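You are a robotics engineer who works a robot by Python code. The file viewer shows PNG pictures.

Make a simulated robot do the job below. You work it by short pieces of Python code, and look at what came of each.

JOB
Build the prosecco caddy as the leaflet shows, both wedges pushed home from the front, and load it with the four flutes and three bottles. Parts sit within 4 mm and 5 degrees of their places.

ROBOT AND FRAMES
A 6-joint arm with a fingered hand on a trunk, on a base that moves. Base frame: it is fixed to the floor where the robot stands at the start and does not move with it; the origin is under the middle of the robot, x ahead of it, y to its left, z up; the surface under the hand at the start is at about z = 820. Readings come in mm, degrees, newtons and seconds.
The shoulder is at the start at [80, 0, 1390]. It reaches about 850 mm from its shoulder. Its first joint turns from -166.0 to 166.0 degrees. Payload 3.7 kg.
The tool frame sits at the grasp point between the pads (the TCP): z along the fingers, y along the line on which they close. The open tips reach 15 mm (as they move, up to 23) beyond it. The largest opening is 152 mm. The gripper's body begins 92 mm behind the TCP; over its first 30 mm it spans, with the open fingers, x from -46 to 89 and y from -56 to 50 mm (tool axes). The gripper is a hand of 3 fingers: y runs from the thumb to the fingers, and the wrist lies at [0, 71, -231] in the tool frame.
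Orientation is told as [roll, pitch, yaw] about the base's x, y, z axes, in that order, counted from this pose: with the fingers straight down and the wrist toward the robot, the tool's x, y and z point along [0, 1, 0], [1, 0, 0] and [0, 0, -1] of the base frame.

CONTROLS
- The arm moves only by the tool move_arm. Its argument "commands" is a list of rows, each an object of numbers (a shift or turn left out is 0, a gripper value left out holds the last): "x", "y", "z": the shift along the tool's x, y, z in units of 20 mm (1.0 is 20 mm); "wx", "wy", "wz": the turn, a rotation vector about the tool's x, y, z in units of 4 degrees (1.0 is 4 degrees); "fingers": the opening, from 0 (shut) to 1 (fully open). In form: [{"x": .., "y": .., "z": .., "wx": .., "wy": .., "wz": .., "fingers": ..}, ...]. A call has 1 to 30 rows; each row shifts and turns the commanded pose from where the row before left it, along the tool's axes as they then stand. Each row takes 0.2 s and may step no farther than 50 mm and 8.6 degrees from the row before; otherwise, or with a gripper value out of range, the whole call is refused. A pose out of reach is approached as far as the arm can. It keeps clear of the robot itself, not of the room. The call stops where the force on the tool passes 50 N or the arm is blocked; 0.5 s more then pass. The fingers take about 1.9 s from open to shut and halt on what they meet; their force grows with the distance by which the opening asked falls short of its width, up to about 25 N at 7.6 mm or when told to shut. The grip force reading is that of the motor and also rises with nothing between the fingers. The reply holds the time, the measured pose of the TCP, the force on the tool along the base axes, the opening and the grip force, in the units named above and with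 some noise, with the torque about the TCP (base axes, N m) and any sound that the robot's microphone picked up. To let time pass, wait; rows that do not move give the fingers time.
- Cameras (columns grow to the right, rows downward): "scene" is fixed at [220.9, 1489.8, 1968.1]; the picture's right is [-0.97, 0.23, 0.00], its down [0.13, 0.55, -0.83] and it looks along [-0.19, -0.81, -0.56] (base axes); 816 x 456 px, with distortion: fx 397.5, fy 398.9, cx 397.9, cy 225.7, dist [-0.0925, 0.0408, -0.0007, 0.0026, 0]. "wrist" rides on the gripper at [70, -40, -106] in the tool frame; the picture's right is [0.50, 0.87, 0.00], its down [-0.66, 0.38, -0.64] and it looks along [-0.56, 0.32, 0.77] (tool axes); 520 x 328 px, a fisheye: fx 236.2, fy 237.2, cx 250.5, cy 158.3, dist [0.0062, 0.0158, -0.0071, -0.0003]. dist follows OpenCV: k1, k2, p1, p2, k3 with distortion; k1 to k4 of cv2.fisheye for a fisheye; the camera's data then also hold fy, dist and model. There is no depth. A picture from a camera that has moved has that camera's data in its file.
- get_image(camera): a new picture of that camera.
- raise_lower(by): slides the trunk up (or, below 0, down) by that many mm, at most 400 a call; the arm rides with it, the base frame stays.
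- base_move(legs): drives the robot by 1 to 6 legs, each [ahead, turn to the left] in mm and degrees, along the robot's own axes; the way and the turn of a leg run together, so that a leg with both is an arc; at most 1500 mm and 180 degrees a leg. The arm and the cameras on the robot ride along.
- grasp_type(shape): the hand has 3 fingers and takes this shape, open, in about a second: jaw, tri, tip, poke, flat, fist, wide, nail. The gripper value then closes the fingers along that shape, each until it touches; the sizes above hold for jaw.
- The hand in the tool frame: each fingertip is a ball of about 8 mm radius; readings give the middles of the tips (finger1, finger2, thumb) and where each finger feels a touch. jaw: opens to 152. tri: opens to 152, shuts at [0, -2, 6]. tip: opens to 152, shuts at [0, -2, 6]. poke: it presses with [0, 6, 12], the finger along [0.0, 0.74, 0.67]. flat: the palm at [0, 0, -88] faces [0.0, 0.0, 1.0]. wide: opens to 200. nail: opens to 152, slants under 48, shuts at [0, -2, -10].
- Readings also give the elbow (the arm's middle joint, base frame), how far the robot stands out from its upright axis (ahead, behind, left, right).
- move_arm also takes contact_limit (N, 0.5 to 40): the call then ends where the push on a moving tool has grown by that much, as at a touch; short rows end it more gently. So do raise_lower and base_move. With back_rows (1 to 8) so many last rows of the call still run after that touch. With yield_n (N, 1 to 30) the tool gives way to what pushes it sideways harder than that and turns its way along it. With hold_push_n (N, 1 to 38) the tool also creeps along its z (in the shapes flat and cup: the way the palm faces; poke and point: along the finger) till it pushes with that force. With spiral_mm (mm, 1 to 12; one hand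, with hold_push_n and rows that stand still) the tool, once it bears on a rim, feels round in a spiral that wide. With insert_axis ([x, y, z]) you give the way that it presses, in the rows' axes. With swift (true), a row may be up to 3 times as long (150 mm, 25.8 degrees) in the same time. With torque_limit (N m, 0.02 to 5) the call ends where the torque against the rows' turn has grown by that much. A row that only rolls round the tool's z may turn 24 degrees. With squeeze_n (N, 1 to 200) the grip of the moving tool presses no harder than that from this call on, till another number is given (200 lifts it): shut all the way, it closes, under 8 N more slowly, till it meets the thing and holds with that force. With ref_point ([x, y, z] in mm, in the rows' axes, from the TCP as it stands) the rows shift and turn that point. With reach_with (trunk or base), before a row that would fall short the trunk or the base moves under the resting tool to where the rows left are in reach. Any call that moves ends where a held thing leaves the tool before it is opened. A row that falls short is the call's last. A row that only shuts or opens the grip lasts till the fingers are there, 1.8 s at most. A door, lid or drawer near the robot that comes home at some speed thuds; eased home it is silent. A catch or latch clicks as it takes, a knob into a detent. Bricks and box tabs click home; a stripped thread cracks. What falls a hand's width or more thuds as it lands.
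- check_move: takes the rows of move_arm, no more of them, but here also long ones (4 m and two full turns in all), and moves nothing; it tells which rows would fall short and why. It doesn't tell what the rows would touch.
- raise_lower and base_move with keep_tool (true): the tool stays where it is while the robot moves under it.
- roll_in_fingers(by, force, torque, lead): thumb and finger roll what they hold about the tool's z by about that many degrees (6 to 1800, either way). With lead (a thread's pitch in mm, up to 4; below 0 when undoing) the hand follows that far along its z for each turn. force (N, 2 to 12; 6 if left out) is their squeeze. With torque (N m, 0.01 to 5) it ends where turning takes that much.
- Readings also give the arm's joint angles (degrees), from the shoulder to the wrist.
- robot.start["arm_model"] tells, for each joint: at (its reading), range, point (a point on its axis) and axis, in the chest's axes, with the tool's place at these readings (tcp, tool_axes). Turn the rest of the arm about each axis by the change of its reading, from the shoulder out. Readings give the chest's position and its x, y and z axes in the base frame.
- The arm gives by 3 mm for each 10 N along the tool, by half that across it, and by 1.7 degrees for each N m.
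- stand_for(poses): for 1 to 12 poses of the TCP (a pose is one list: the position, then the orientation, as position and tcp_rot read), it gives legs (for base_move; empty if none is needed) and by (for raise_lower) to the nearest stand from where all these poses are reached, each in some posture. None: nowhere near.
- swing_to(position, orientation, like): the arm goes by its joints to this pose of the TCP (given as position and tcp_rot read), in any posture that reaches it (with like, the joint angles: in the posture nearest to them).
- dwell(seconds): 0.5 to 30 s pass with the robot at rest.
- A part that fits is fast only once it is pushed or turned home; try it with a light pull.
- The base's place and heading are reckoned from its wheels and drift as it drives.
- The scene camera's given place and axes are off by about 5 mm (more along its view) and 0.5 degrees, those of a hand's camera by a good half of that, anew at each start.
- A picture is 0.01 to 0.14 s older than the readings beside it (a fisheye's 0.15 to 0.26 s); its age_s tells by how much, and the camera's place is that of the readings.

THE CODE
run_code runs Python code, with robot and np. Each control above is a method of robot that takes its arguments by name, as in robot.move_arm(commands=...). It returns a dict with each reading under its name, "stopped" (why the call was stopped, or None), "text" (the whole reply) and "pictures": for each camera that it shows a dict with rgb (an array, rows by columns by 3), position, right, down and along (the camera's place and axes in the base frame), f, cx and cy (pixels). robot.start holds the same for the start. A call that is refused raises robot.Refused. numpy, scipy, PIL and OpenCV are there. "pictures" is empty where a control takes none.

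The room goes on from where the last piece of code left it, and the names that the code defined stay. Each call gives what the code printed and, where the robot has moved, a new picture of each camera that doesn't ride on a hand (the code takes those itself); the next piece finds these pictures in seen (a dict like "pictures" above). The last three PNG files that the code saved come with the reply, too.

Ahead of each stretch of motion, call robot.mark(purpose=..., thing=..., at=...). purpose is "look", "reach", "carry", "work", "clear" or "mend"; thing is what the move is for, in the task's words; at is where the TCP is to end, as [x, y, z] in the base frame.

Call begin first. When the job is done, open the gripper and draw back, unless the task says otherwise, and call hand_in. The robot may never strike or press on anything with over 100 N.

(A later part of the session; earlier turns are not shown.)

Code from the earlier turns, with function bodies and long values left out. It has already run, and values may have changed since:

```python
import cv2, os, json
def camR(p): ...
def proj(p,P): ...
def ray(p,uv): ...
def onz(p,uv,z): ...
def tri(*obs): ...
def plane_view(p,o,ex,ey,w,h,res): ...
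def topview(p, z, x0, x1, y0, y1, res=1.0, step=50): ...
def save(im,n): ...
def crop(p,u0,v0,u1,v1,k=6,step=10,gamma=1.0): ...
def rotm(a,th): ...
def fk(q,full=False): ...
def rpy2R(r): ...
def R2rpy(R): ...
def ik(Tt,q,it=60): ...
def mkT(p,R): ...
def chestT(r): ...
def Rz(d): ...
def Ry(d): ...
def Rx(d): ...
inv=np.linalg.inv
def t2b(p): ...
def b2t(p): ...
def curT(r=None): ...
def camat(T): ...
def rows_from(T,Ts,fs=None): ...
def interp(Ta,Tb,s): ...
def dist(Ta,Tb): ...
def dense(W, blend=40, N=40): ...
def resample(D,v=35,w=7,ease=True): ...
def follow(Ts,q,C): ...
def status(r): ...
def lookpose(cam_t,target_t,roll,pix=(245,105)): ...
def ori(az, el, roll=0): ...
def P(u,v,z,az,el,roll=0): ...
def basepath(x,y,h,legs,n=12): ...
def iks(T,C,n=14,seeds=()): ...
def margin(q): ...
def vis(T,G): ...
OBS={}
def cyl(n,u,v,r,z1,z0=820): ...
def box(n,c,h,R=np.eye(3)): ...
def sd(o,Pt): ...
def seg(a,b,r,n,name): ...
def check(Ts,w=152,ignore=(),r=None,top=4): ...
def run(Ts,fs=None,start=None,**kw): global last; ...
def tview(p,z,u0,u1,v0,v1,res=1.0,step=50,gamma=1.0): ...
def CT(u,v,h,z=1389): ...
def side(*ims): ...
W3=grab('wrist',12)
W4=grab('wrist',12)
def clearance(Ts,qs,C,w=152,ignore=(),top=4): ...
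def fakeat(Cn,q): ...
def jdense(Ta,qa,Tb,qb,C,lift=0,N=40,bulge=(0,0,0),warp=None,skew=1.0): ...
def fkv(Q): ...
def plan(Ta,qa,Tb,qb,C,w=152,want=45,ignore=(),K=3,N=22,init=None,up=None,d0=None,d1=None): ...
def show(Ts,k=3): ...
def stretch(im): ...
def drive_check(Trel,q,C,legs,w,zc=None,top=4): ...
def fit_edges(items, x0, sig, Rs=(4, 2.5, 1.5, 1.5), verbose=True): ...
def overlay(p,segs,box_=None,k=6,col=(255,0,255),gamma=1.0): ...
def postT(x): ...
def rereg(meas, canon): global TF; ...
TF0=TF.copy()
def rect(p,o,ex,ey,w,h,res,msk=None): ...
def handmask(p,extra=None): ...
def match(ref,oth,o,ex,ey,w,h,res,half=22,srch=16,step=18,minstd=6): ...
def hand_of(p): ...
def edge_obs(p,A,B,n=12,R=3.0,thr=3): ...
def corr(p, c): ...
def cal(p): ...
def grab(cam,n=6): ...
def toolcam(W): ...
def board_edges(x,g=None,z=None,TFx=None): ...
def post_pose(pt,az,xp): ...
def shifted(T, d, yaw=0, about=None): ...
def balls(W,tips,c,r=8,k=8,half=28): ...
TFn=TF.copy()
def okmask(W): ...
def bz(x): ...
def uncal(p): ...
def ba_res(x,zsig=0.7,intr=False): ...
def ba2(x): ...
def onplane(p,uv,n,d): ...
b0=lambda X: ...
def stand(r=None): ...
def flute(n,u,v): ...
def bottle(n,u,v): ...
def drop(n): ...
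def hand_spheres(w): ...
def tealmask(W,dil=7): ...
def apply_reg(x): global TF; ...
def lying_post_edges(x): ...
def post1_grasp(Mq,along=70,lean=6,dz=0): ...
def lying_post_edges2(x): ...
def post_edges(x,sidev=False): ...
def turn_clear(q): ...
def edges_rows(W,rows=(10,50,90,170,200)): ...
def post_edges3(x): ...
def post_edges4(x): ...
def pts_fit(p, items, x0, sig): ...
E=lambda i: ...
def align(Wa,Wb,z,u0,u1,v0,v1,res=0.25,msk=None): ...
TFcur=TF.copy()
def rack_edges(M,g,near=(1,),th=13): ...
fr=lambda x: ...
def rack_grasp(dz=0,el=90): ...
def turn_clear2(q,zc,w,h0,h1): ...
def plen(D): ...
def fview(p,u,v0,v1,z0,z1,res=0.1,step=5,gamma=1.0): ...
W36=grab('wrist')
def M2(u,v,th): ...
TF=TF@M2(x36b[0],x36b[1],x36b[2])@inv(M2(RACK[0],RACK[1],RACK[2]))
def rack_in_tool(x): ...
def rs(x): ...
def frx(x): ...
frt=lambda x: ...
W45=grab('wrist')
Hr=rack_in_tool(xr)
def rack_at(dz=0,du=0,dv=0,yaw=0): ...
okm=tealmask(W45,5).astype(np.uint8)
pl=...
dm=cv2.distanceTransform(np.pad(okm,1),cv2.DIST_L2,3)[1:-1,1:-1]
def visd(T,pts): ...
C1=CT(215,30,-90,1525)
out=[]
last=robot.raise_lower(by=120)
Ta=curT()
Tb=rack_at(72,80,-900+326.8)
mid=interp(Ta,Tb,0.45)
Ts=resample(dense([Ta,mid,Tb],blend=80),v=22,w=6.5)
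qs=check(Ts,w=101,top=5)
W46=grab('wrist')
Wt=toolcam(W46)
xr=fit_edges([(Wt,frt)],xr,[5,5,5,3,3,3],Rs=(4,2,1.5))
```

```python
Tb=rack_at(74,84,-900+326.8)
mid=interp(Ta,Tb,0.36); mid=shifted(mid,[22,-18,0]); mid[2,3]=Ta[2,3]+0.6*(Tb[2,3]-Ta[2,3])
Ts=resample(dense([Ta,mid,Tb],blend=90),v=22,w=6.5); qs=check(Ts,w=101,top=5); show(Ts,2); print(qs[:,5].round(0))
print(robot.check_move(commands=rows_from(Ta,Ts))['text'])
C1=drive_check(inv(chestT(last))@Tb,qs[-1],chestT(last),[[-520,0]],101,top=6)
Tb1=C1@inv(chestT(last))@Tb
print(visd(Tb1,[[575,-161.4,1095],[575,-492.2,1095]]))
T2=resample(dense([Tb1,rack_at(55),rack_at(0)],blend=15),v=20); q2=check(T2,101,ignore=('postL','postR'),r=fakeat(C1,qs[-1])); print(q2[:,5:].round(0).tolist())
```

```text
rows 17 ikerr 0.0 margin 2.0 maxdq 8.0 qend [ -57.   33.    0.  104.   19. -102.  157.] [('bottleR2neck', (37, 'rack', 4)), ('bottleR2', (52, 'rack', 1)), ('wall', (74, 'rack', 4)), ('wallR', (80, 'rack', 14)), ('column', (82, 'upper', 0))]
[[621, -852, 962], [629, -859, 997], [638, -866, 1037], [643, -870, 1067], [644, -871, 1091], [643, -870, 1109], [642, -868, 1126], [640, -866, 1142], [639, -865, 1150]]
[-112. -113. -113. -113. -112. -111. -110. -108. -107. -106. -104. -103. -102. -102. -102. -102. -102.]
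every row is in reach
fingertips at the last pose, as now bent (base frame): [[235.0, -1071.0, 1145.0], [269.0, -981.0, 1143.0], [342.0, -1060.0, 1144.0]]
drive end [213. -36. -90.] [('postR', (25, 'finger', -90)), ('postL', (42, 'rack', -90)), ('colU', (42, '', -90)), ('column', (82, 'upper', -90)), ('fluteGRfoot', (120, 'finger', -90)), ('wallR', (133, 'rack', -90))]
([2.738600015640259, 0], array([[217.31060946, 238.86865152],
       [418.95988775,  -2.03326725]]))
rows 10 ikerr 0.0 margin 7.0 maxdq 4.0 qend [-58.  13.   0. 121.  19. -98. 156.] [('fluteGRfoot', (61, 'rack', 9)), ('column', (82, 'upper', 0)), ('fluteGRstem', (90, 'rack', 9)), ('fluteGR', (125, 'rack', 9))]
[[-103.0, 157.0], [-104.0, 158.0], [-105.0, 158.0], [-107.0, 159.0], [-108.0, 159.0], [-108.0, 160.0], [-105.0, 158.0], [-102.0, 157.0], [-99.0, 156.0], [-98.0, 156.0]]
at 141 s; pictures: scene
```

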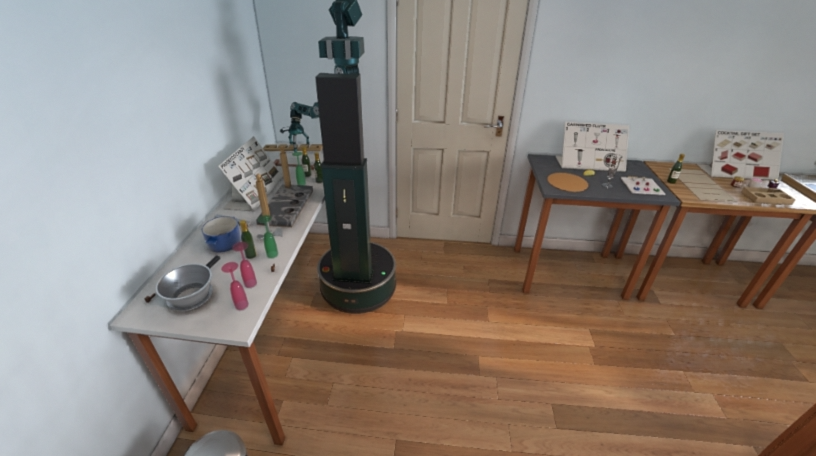

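```python
r=run(Ts)
assert not r['stopped'] and dist(curT(),Tb)[0]<6 and r['grip_force']>8
W47=grab('wrist'); W47['_ok']=tealmask(W47); Wt=toolcam(W47); Wt['_ok']=W47['_ok']
xr=fit_edges([(Wt,frt)],xr,[5,5,5,3,3,3],Rs=(4,2,1.5))
assert abs(xr[4])<4
last=robot.base_move(legs=[[-478,0]]); status(last); print(stand())
W48=grab('wrist'); W48['_ok']=tealmask(W48); Wt=toolcam(W48); Wt['_ok']=W48['_ok']
xr=fit_edges([(Wt,frt)],xr,[5,5,5,3,3,3],Rs=(4,2,1.5))
save(overlay(W48,bz([0,0,0,856.5]),box_=(0,0,520,328),k=2),'o.png')
save(cv2.resize(W47['rgb'],None,fx=2,fy=2,interpolation=cv2.INTER_CUBIC),'w.png')
```

```text
stopped None | t 145.0 | tab [ 639.6 -866.  1150.7] rpy [1.1, -0.6, 159.4] F(tab) [-1.  -0.7 -2.6] w 101.6 g 10.4 q [-57.2, 33.5, 0.0, 103.8, 19.9, -101.6, 156.9]
   touch [[47.2, 21.1, 6.6], [-48.4, 21.7, 7.4], [0.4, -62.3, 1.8]]
   joints allow a turn about the tool's z of [20.0, -40.0]
fit [ 34.43 -20.66  -2.96   1.16  -1.56   0.09] sd [0.18 0.12 0.25 0.49 0.09 0.07] rms px 0.53 n 41
stopped None | t 148.4 | tab [ 637.9 -390.2 1150.8] rpy [1.4, -0.8, 159.7] F(tab) [-0.  -0.5 -1.9] w 101.5 g 11.0 q [-57.3, 33.4, 0.0, 103.8, 19.8, -101.6, 156.7]
   touch [[46.5, 21.6, 6.9], [-47.3, 21.9, 7.3], [0.9, -62.6, 1.2]]
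[ 213.   -82.7  -89.4 1479.7]
fit [ 35.1  -20.83  -3.44   0.34  -1.63  -0.1 ] sd [0.15 0.12 0.35 0.52 0.12 0.08] rms px 0.6 n 40
at 148 s; pictures: scene, o.png, w.png
```

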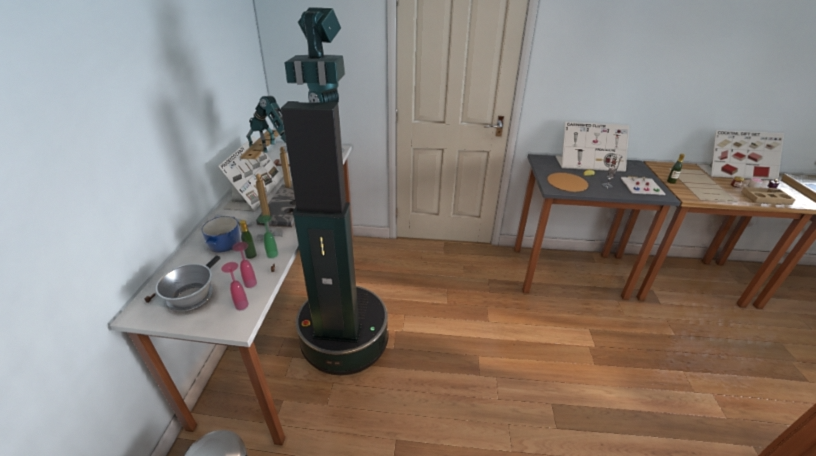

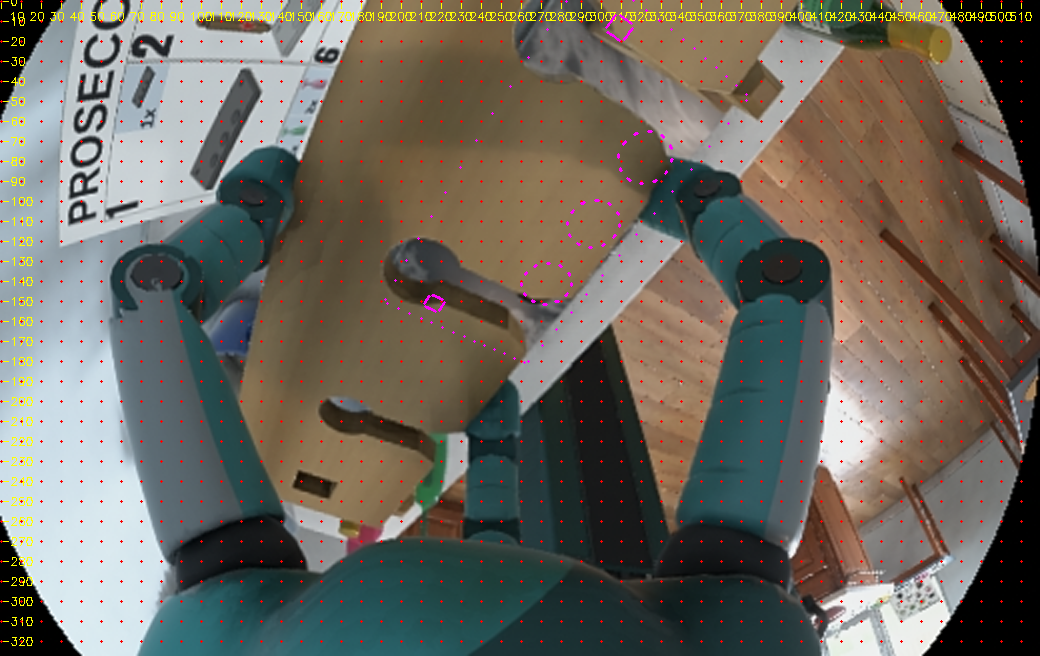

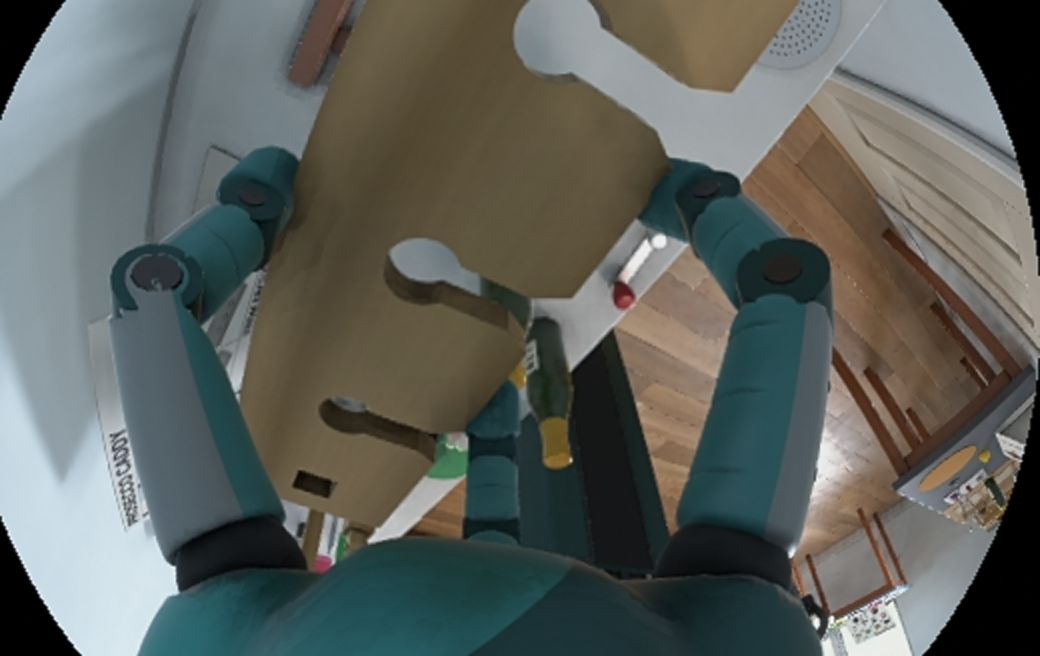

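```python
W48=grab('wrist',12); W48['_ok']=tealmask(W48)
save(crop(W48,335,15,405,75,k=13,step=5,gamma=0.8),'c1.png')
save(crop(W48,180,205,245,275,k=13,step=5,gamma=0.8),'c2.png')
save(crop(W48,230,100,350,210,k=8,step=10,gamma=0.8),'c3.png')
print(proj(W48,np.array([t2b([575,-161.4,1104]),t2b([575,-492.2,1104])])))
```

```text
[[203.33922922 256.17628138]
 [389.69094099  47.86356379]]
at 148 s; pictures: c1.png, c2.png, c3.png
```

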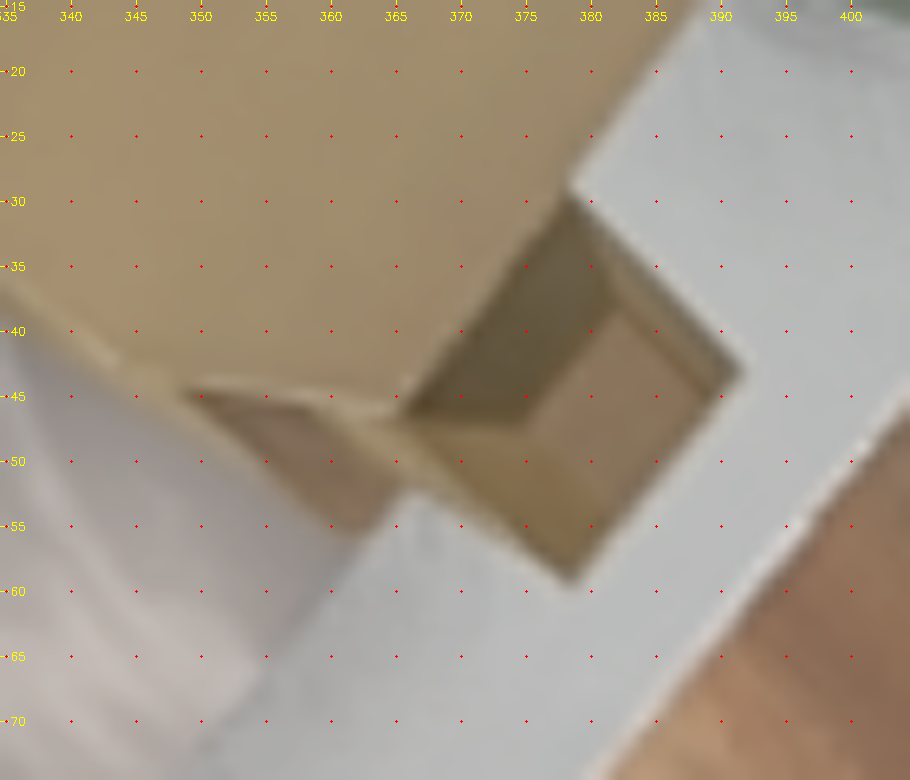

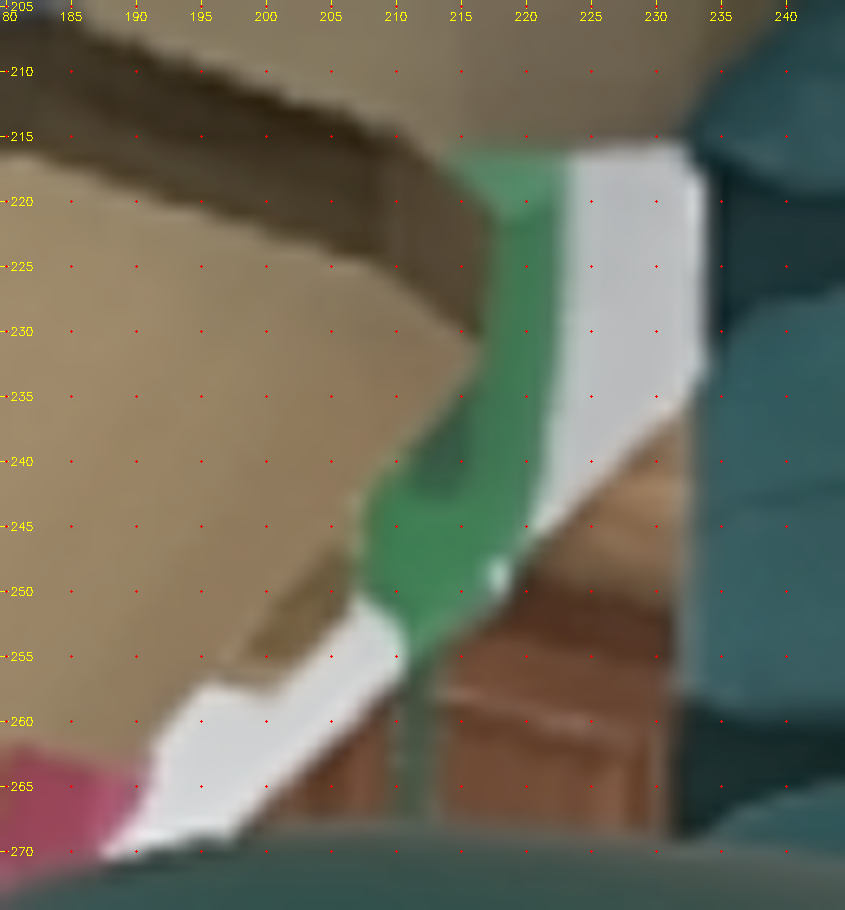

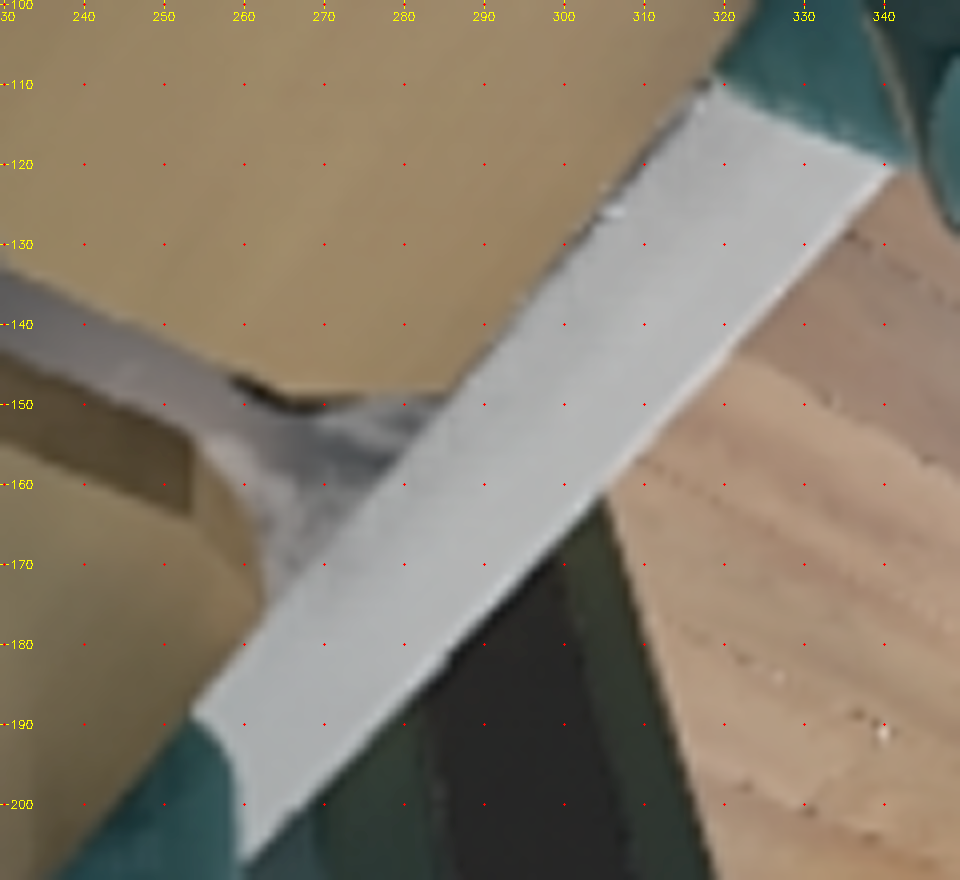

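```python
def bp(W,uv,z): return b2t(onz(W,uv,z)).ravel().round(1)
for z in (1104,):
    print('R top',[bp(W48,a,z).tolist() for a in [(375,47.3),(382.3,38.3),(389,45.3),(382,54.5)]])
for z in (1100,1098,1096):
    q_=np.array([bp(W48,a,z) for a in [(365.7,46.3),(378.3,29.3),(391.8,43),(378.5,59.7)]]); print('R base',q_.tolist(),q_.mean(0))
print('R shoulder corner',bp(W48,(361.8,56.2),1068.5),bp(W48,(349,44.6),1068.5))
print('L',[bp(W48,a,1104).tolist() for a in [(200.8,258),(207,250.5),(196,256.8)]],[bp(W48,a,1098).tolist() for a in [(200.8,258),(207,250.5),(196,256.8)]])
print('board front',[bp(W48,a,856.5).tolist() for a in [(364,54.5),(354.5,67),(350,73),(284,150),(275,161),(263,175)]])
print('table edge',[bp(W48,a,821).tolist() for a in [(404,45.5),(381,73),(341,121),(305,161),(261,207),(221,246),(198,268)]])
```

```text
R top [[585.2, -484.3, 1104.0], [585.1, -493.3, 1104.0], [576.9, -493.2, 1104.0], [576.6, -484.1, 1104.0]]
R base [[589.5, -480.4, 1100.0], [590.0, -496.9, 1100.0], [573.6, -497.0, 1100.0], [573.5, -479.7, 1100.0]] [ 581.65 -488.5  1100.  ]
R base [[588.4, -480.7, 1098.0], [588.9, -497.4, 1098.0], [572.3, -497.5, 1098.0], [572.2, -479.9, 1098.0]] [ 580.45  -488.875 1098.   ]
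R base [[587.3, -480.9, 1096.0], [587.8, -497.8, 1096.0], [571.0, -497.9, 1096.0], [570.9, -480.1, 1096.0]] [ 579.25  -489.175 1096.   ]
R shoulder corner [ 568.8 -475.  1068.5] [ 585.7 -475.4 1068.5]
L [[575.9, -153.5, 1104.0], [577.3, -180.9, 1104.0], [583.3, -153.0, 1104.0]] [[571.9, -141.8, 1098.0], [573.5, -170.3, 1098.0], [579.7, -141.3, 1098.0]]
board front [[445.8, -496.2, 856.5], [445.0, -465.6, 856.5], [444.4, -451.0, 856.5], [448.8, -237.1, 856.5], [448.2, -201.5, 856.5], [448.3, -151.8, 856.5]]
table edge [[362.7, -576.8, 821.0], [364.1, -495.1, 821.0], [362.2, -352.6, 821.0], [361.8, -216.7, 821.0], [361.8, -12.6, 821.0], [363.2, 257.6, 821.0], [362.5, 501.0, 821.0]]
at 148 s; pictures: none, as the robot has not moved
```

```python
apply_reg([5.45,3.55,0.1])
Wt=toolcam(W48); Wt['_ok']=W48['_ok']
xr=fit_edges([(Wt,frt)],xr,[5,5,5,1,3,3],Rs=(3,2,1.5))
save(overlay(Wt,frt(xr),box_=(100,0,420,280),k=3),'o.png')
xr=np.array([(xr[0]+34.7)/2,(xr[1]-20.75)/2,(xr[2]-3.2)/2,0.6,(xr[4]-1.6)/2,(xr[5]+0)/2]); Hr=rack_in_tool(xr)
Ta=curT()
Ts=resample(dense([Ta,rack_at(64,12,-14),rack_at(44)],blend=25),v=22,w=5); qs=check(Ts,101,ignore=('postL','postR')); show(Ts,1)
cm=robot.check_move(commands=rows_from(Ta,Ts+[rack_at(20),rack_at(-3)]))['text']; print(cm)
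assert 'every row is in reach' in cm
r=run(Ts)
W49=grab('wrist',10); W49['_ok']=tealmask(W49); Wt=toolcam(W49); Wt['_ok']=W49['_ok']
xr49=fit_edges([(Wt,frt)],xr,[5,5,5,1,3,3],Rs=(3,2,1.5))
Mw=inv(TF)@curT()@rack_in_tool(xr49); print('holes',[(Mw@[a,0,-11.5,1])[:3].round(1).tolist() for a in(-165.4,165.4)])
save(overlay(W49,bz([0,0,0,856.5]),box_=(0,0,520,328),k=2),'o2.png')
```

```text
stand [ 208.   -85.7  -89.5 1479.7]
fit [ 35.12 -20.83  -3.45   0.37  -1.64  -0.11] sd [0.15 0.12 0.35 0.47 0.12 0.08] rms px 0.6 n 40
rows 9 ikerr 0.0 margin 6.0 maxdq 4.0 qend [ -66.   15.    0.  130.   14. -106.  165.] [('column', (82, 'upper', 0)), ('fluteGRfoot', (98, 'rack', 8)), ('fluteGRstem', (123, 'rack', 8)), ('leaflet', (144, 'thumb', 0))]
[[628, -388, 1150], [619, -376, 1149], [608, -361, 1147], [596, -346, 1145], [585, -331, 1143], [573, -315, 1140], [563, -302, 1133], [557, -295, 1124], [554, -292, 1120]]
every row is in reach
fingertips at the last pose, as now bent (base frame): [[373.0, -504.0, 1067.0], [406.0, -415.0, 1065.0], [478.0, -494.0, 1066.0]]
stopped None | t 150.9 | tab [ 555.4 -291.8 1118.9] rpy [1.7, -0.5, 158.8] F(tab) [-0.1 -0.3 -2.5] w 101.1 g 9.8 q [-66.1, 14.9, 0.0, 129.5, 13.9, -106.4, 164.6]
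   touch [[47.7, 22.9, 6.5], [-47.5, 22.6, 7.2], [0.2, -61.8, 0.7]]
   joints allow a turn about the tool's z of [10.0, -30.0]
fit [ 35.06 -20.69  -2.71   0.46  -2.01  -0.04] sd [0.2  0.14 0.33 0.43 0.11 0.08] rms px 0.6 n 43
holes [[576.1, -161.4, 1111.9], [576.0, -492.2, 1110.1]]
at 151 s; pictures: scene, o.png, o2.png
```

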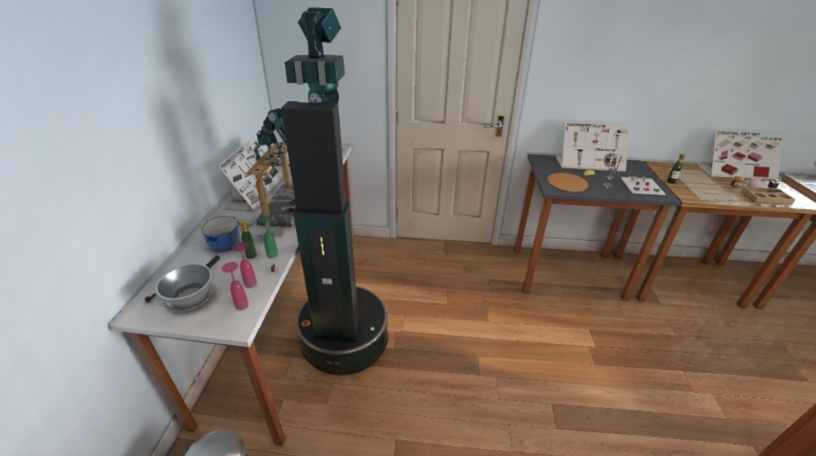

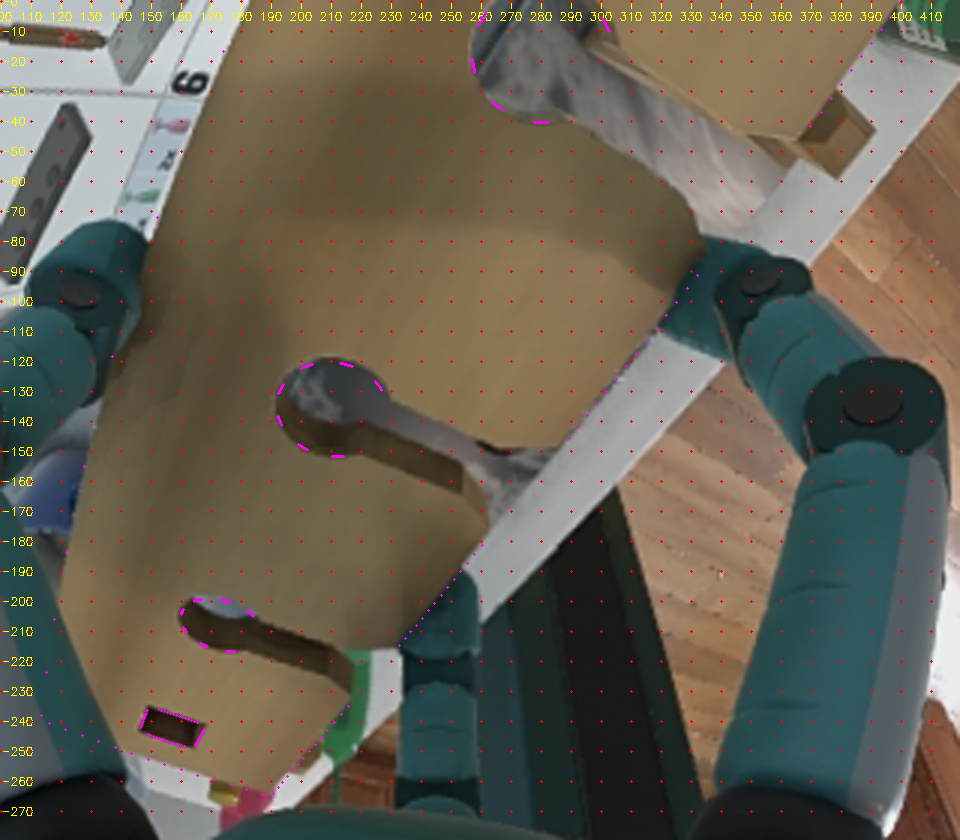

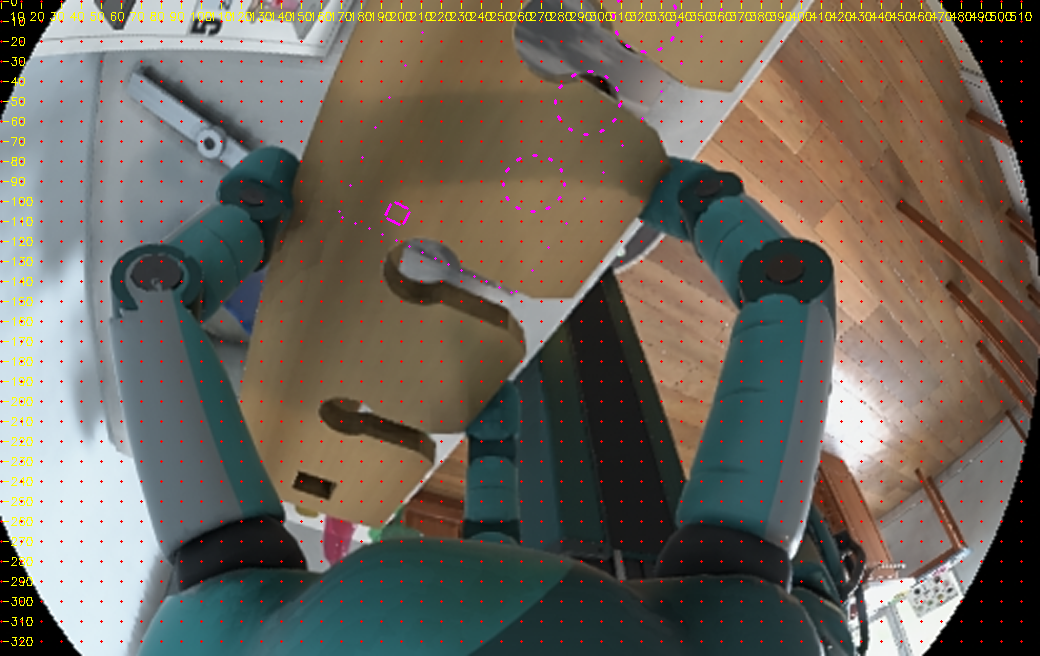

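```python
xr=np.array([35.0,-20.7,-2.9,0.5,-1.95,0]); Hr=rack_in_tool(xr)
Ts=[rack_at(dz,-0.3) for dz in np.arange(39,-4,-4.2)]
r=run(Ts,contact_limit=4)
print(r['ft_torque'])
W50=grab('wrist',10); W50['_ok']=tealmask(W50); Wt=toolcam(W50); Wt['_ok']=W50['_ok']
xr50=fit_edges([(Wt,frt)],xr,[5,5,5,1,3,3],Rs=(4,2,1.5))
Mw=inv(TF)@curT()@rack_in_tool(xr50); print('holes',[(Mw@[a,0,-11.5,1])[:3].round(1).tolist() for a in(-165.4,165.4)])
save(cv2.resize(W50['rgb'],None,fx=2,fy=2,interpolation=cv2.INTER_CUBIC),'w.png')
save(crop(W50,125,205,205,285,k=10,step=5,gamma=0.8),'c2.png')
```

```text
stopped stopped in row 11: the force on the tool changed by as much as was asked; the commanded pose now lies on the row's line, as far along as the tool got | t 154.0 | tab [ 552.9 -292.4 1075.5] rpy [1.7, -0.5, 158.8] F(tab) [-0.5 -1.4 -0.4] w 101.1 g 9.1 q [-65.9, 9.3, 0.0, 125.3, 13.5, -96.9, 162.1]
   touch [[47.8, 22.7, 6.9], [-48.5, 21.8, 6.6], [0.0, -62.1, 0.7]]
   joints allow a turn about the tool's z of [10.0, -50.0]
   stopped in row 11 the force on the tool changed by as much as was asked; the commanded pose now lies on the row's line, as far along as the tool got
[0.05, 0.03, -0.07]
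fit [ 34.53 -20.51  -2.73   0.58  -1.77   0.11] sd [0.16 0.13 0.23 0.41 0.09 0.07] rms px 0.46 n 41
holes [[573.9, -161.4, 1067.8], [573.0, -492.2, 1067.4]]
at 154 s; pictures: scene, w.png, c2.png
```

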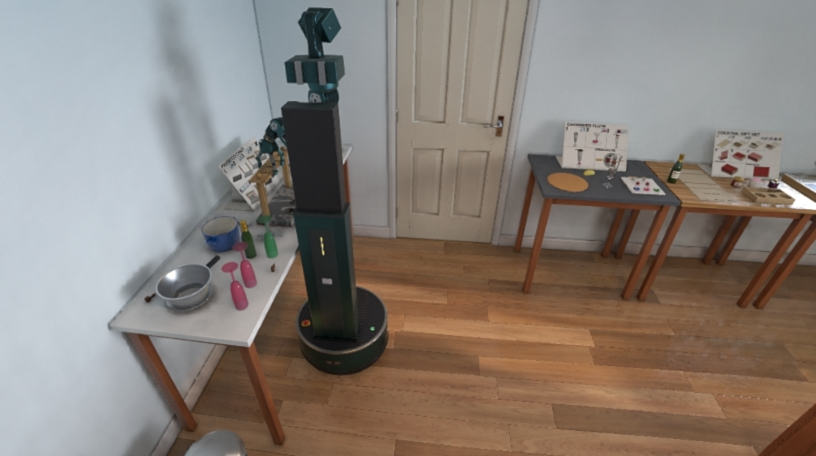

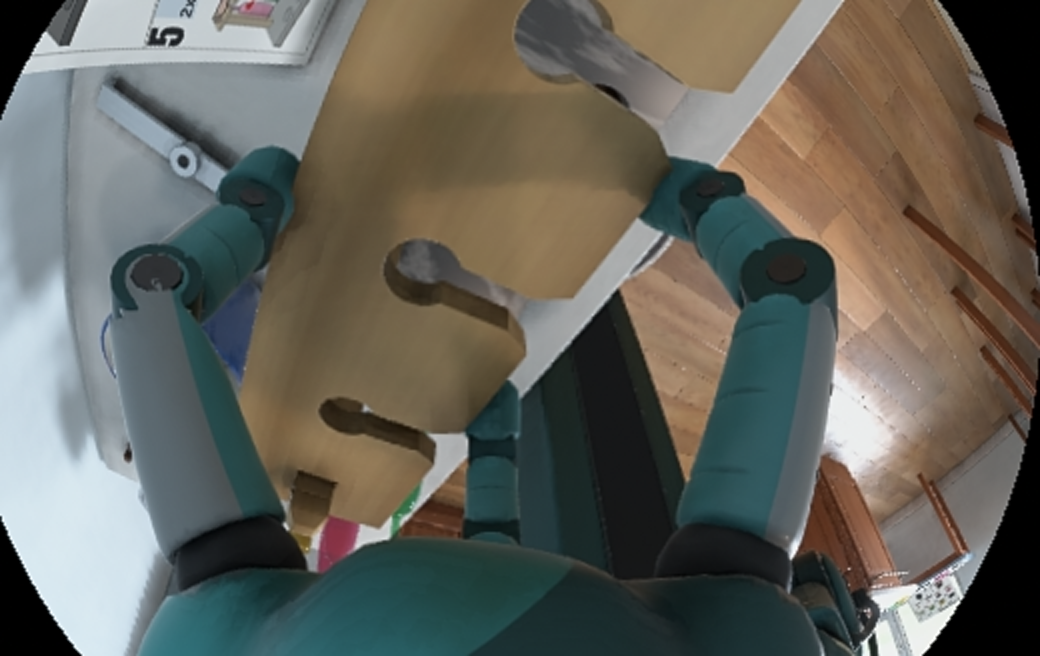

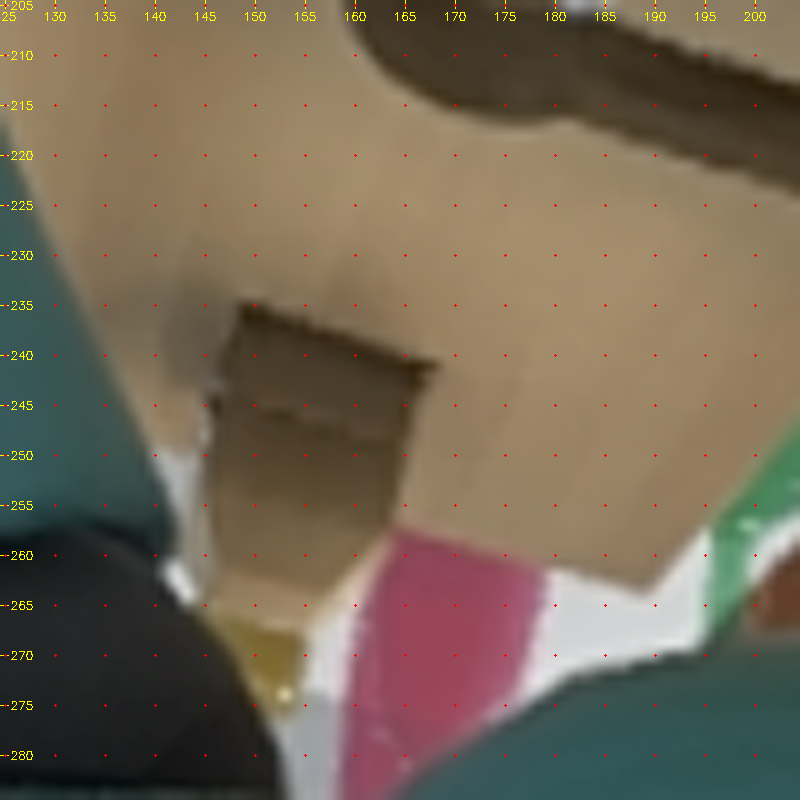

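```python
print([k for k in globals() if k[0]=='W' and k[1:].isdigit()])
for n in ('W2','W3','W4','W5'):
    W=globals()[n]; print(n,W['position'].round(0))
save(side(cv2.resize(W3['rgb'],None,fx=1.6,fy=1.6,interpolation=cv2.INTER_CUBIC),cv2.resize(W4['rgb'],None,fx=1.6,fy=1.6,interpolation=cv2.INTER_CUBIC)),'w.png')
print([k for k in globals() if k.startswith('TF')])
S=grab('scene',12)
save(crop(S,130,230,300,330,k=6,gamma=0.8),'s.png')
```

```text
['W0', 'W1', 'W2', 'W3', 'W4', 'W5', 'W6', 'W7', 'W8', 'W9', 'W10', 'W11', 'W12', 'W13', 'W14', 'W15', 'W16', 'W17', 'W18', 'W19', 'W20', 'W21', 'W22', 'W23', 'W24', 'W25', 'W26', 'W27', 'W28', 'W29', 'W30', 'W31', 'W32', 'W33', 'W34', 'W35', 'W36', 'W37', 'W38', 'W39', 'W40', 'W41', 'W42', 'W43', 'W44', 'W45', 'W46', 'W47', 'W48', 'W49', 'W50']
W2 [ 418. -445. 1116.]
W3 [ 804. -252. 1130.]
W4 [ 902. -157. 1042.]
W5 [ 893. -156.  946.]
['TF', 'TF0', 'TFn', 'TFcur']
at 154 s; pictures: w.png, s.png
```

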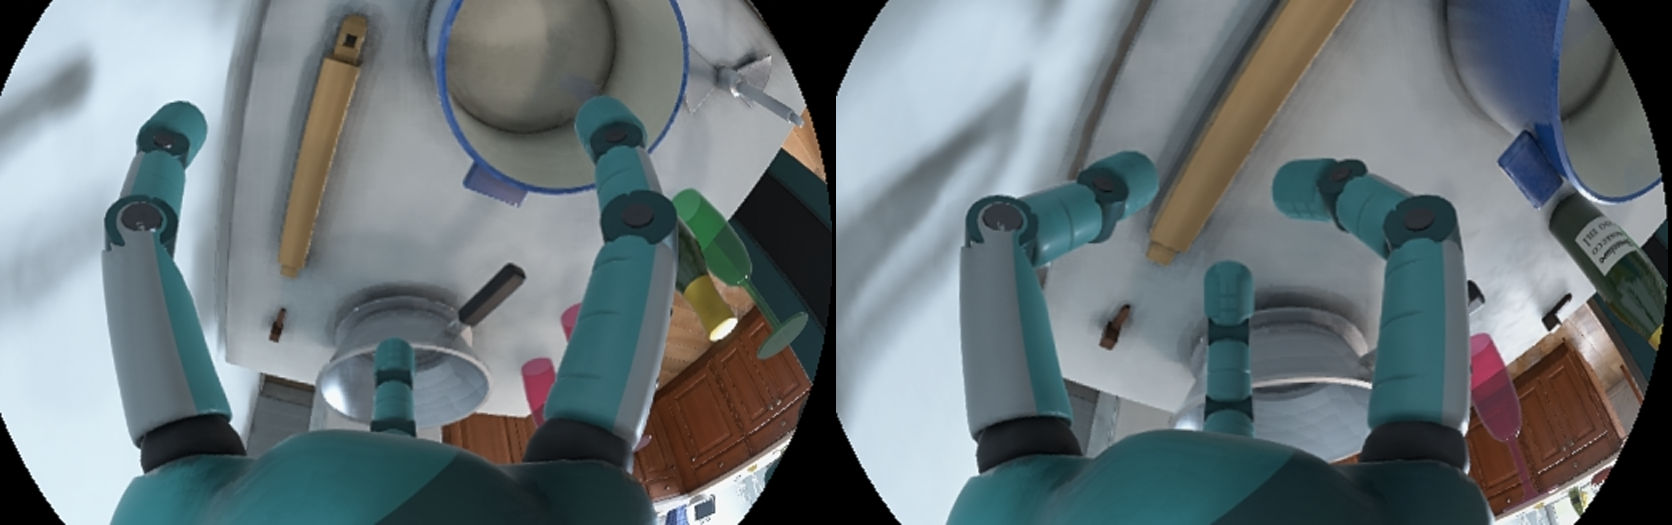

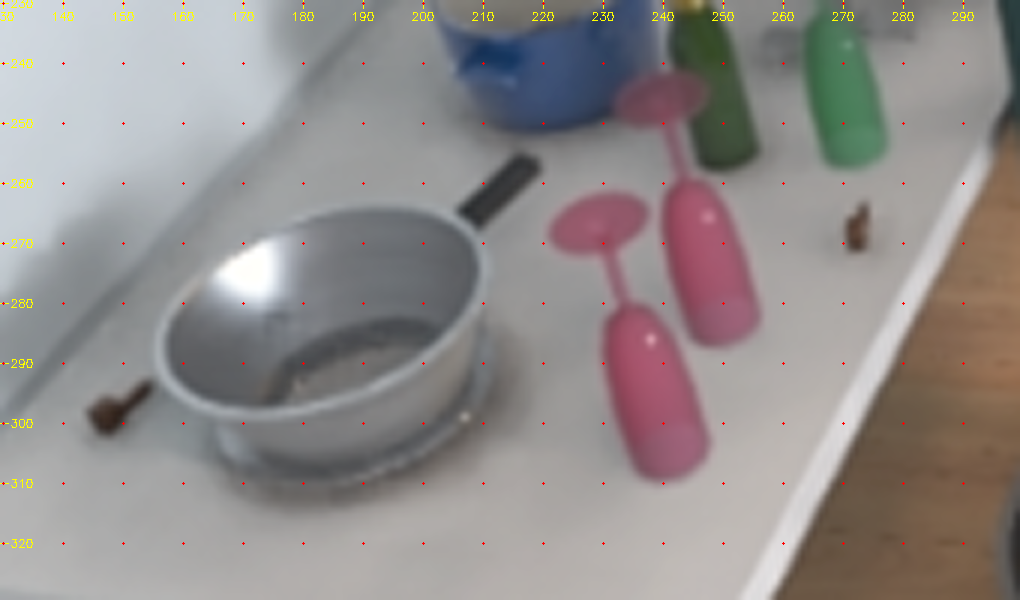

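```python
save(side(crop(W3,160,185,190,222,k=16,step=5,gamma=0.6),crop(W4,158,185,192,225,k=16,step=5,gamma=0.6),crop(W4,432,175,468,212,k=16,step=5,gamma=0.6)),'c1.png')
ims=[cv2.resize(globals()['W%d'%i]['rgb'],None,fx=0.9,fy=0.9) for i in (0,1,2,5,6,7,8,9,10)]
save(np.vstack([side(*ims[:3]),side(*ims[3:6]),side(*ims[6:])]),'c2.png')
```

```text
at 154 s; pictures: c1.png, c2.png
```

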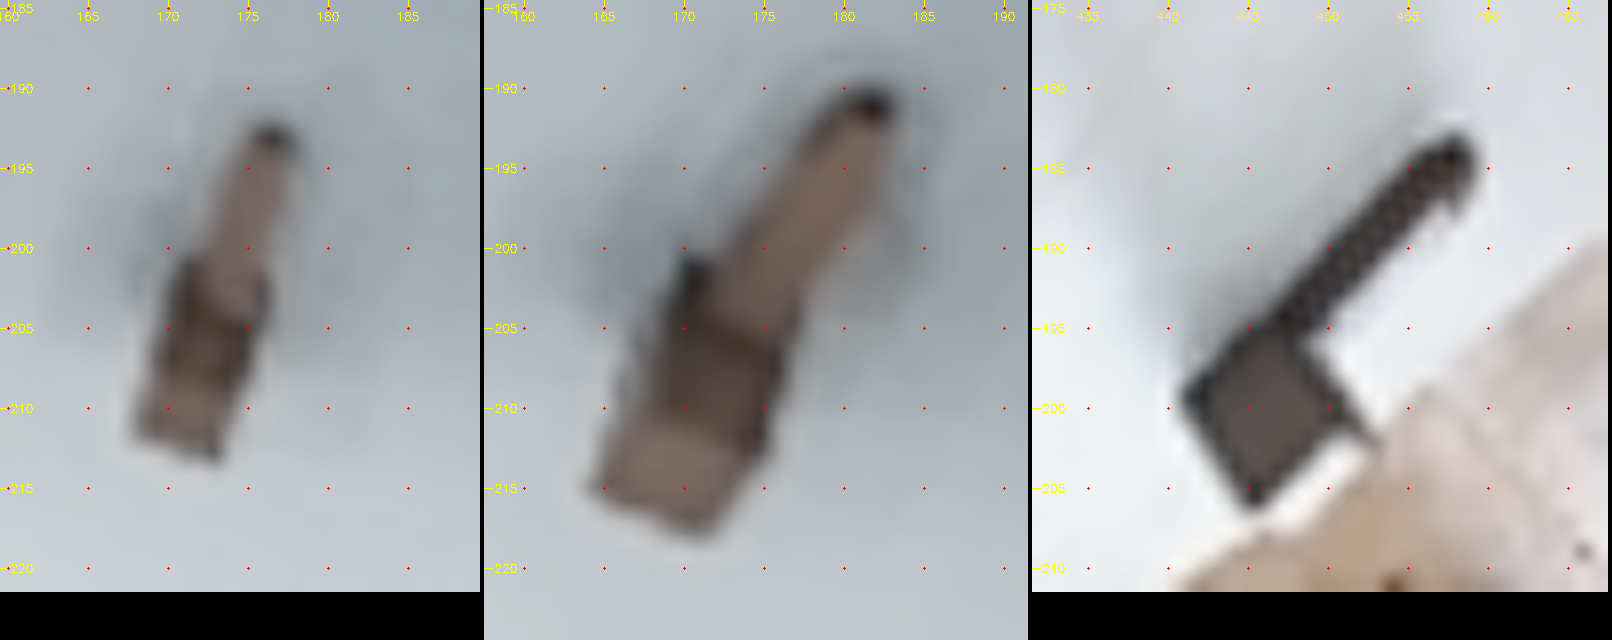

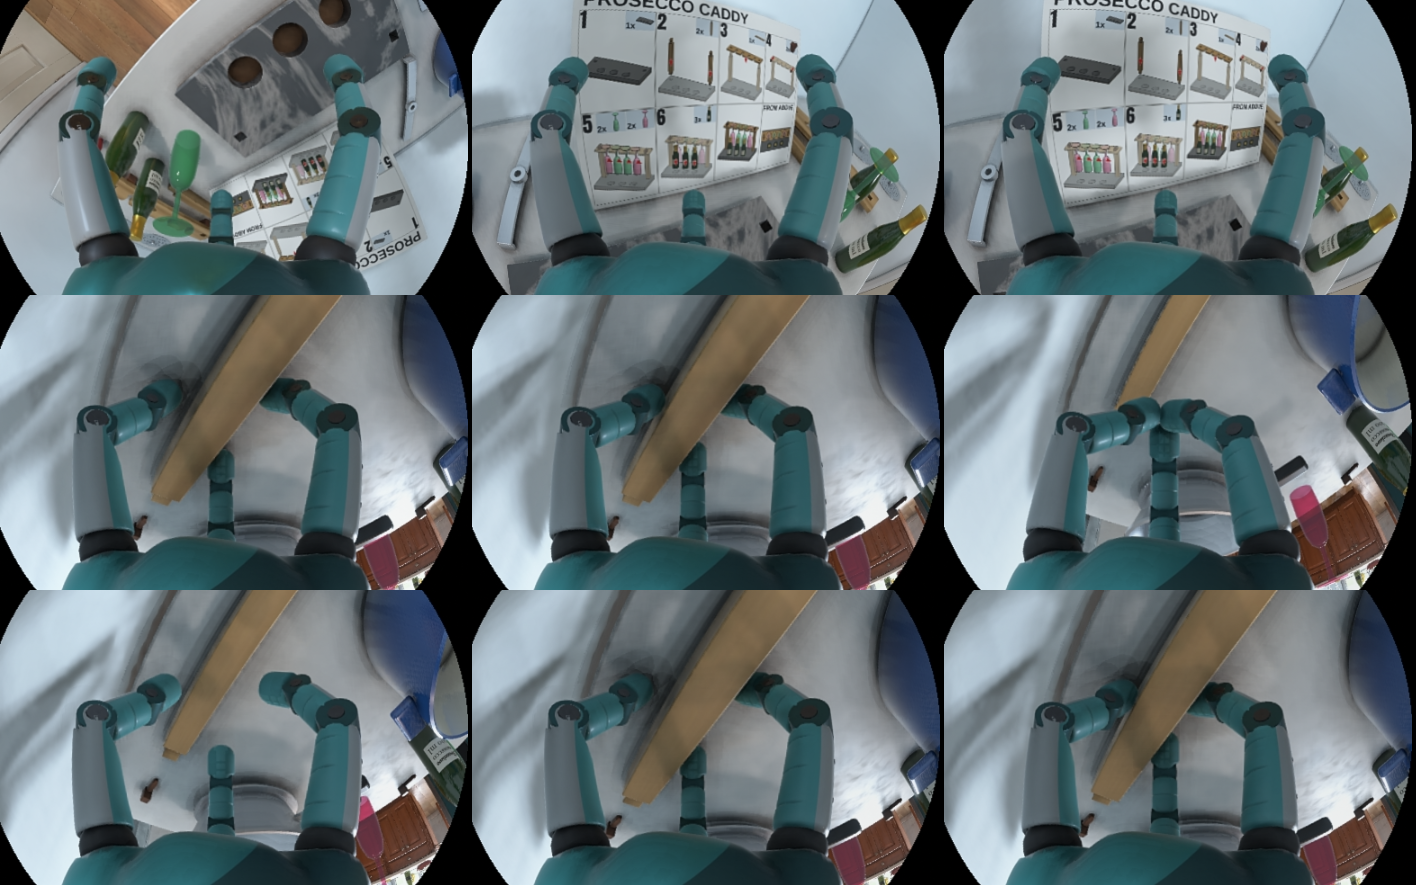

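```python
print(OBS['colander'],OBS['wall'],OBS['colhandle'])
print(dist(TF0,np.eye(4)), TF0.round(3))
TFsave=TF.copy()
for nm,TFx in(('TF0',TF0),('TFn',TFn),('TFcur',TFcur)):
    f_=lambda P_:(inv(TFx)@np.r_[np.ravel(P_),1])[:3].round(0)
    W3c,W4c=cal(W3) if 0 else W3, W4
    print(nm,'tip',f_(onz(W3,(176.7,192.3),821)),f_(onz(W4,(181.7,190),821)),'headtop back',f_(tri((W3,(170.5,212.8)),(W4,(168,217)))[0] if isinstance(tri((W3,(170.5,212.8)),(W4,(168,217))),tuple) else tri((W3,(170.5,212.8)),(W4,(168,217)))))
```

```text
('c', 700, 408, 112, 820, 925) ('b', array([ 995., -400., 1200.]), array([  50., 1500., 1200.]), array([[1., 0., 0.],
       [0., 1., 0.],
       [0., 0., 1.]])) ('b', array([655., 290., 905.]), array([15., 45., 15.]), array([[1., 0., 0.],
       [0., 1., 0.],
       [0., 0., 1.]]))
(np.float64(0.0), np.float64(19.399999999999995)) [[ 0.943  0.332  0.     0.   ]
 [-0.332  0.943 -0.     0.   ]
 [-0.     0.     1.     0.   ]
 [ 0.     0.     0.     1.   ]]
TF0 tip [865. 411. 821.] [866. 411. 821.] headtop back [869. 461. 840.]
TFn tip [859. 433. 821.] [860. 432. 821.] headtop back [862. 483. 840.]
TFcur tip [877. 412. 821.] [878. 412. 821.] headtop back [881. 462. 840.]
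at 154 s; pictures: none, as the robot has not moved
```

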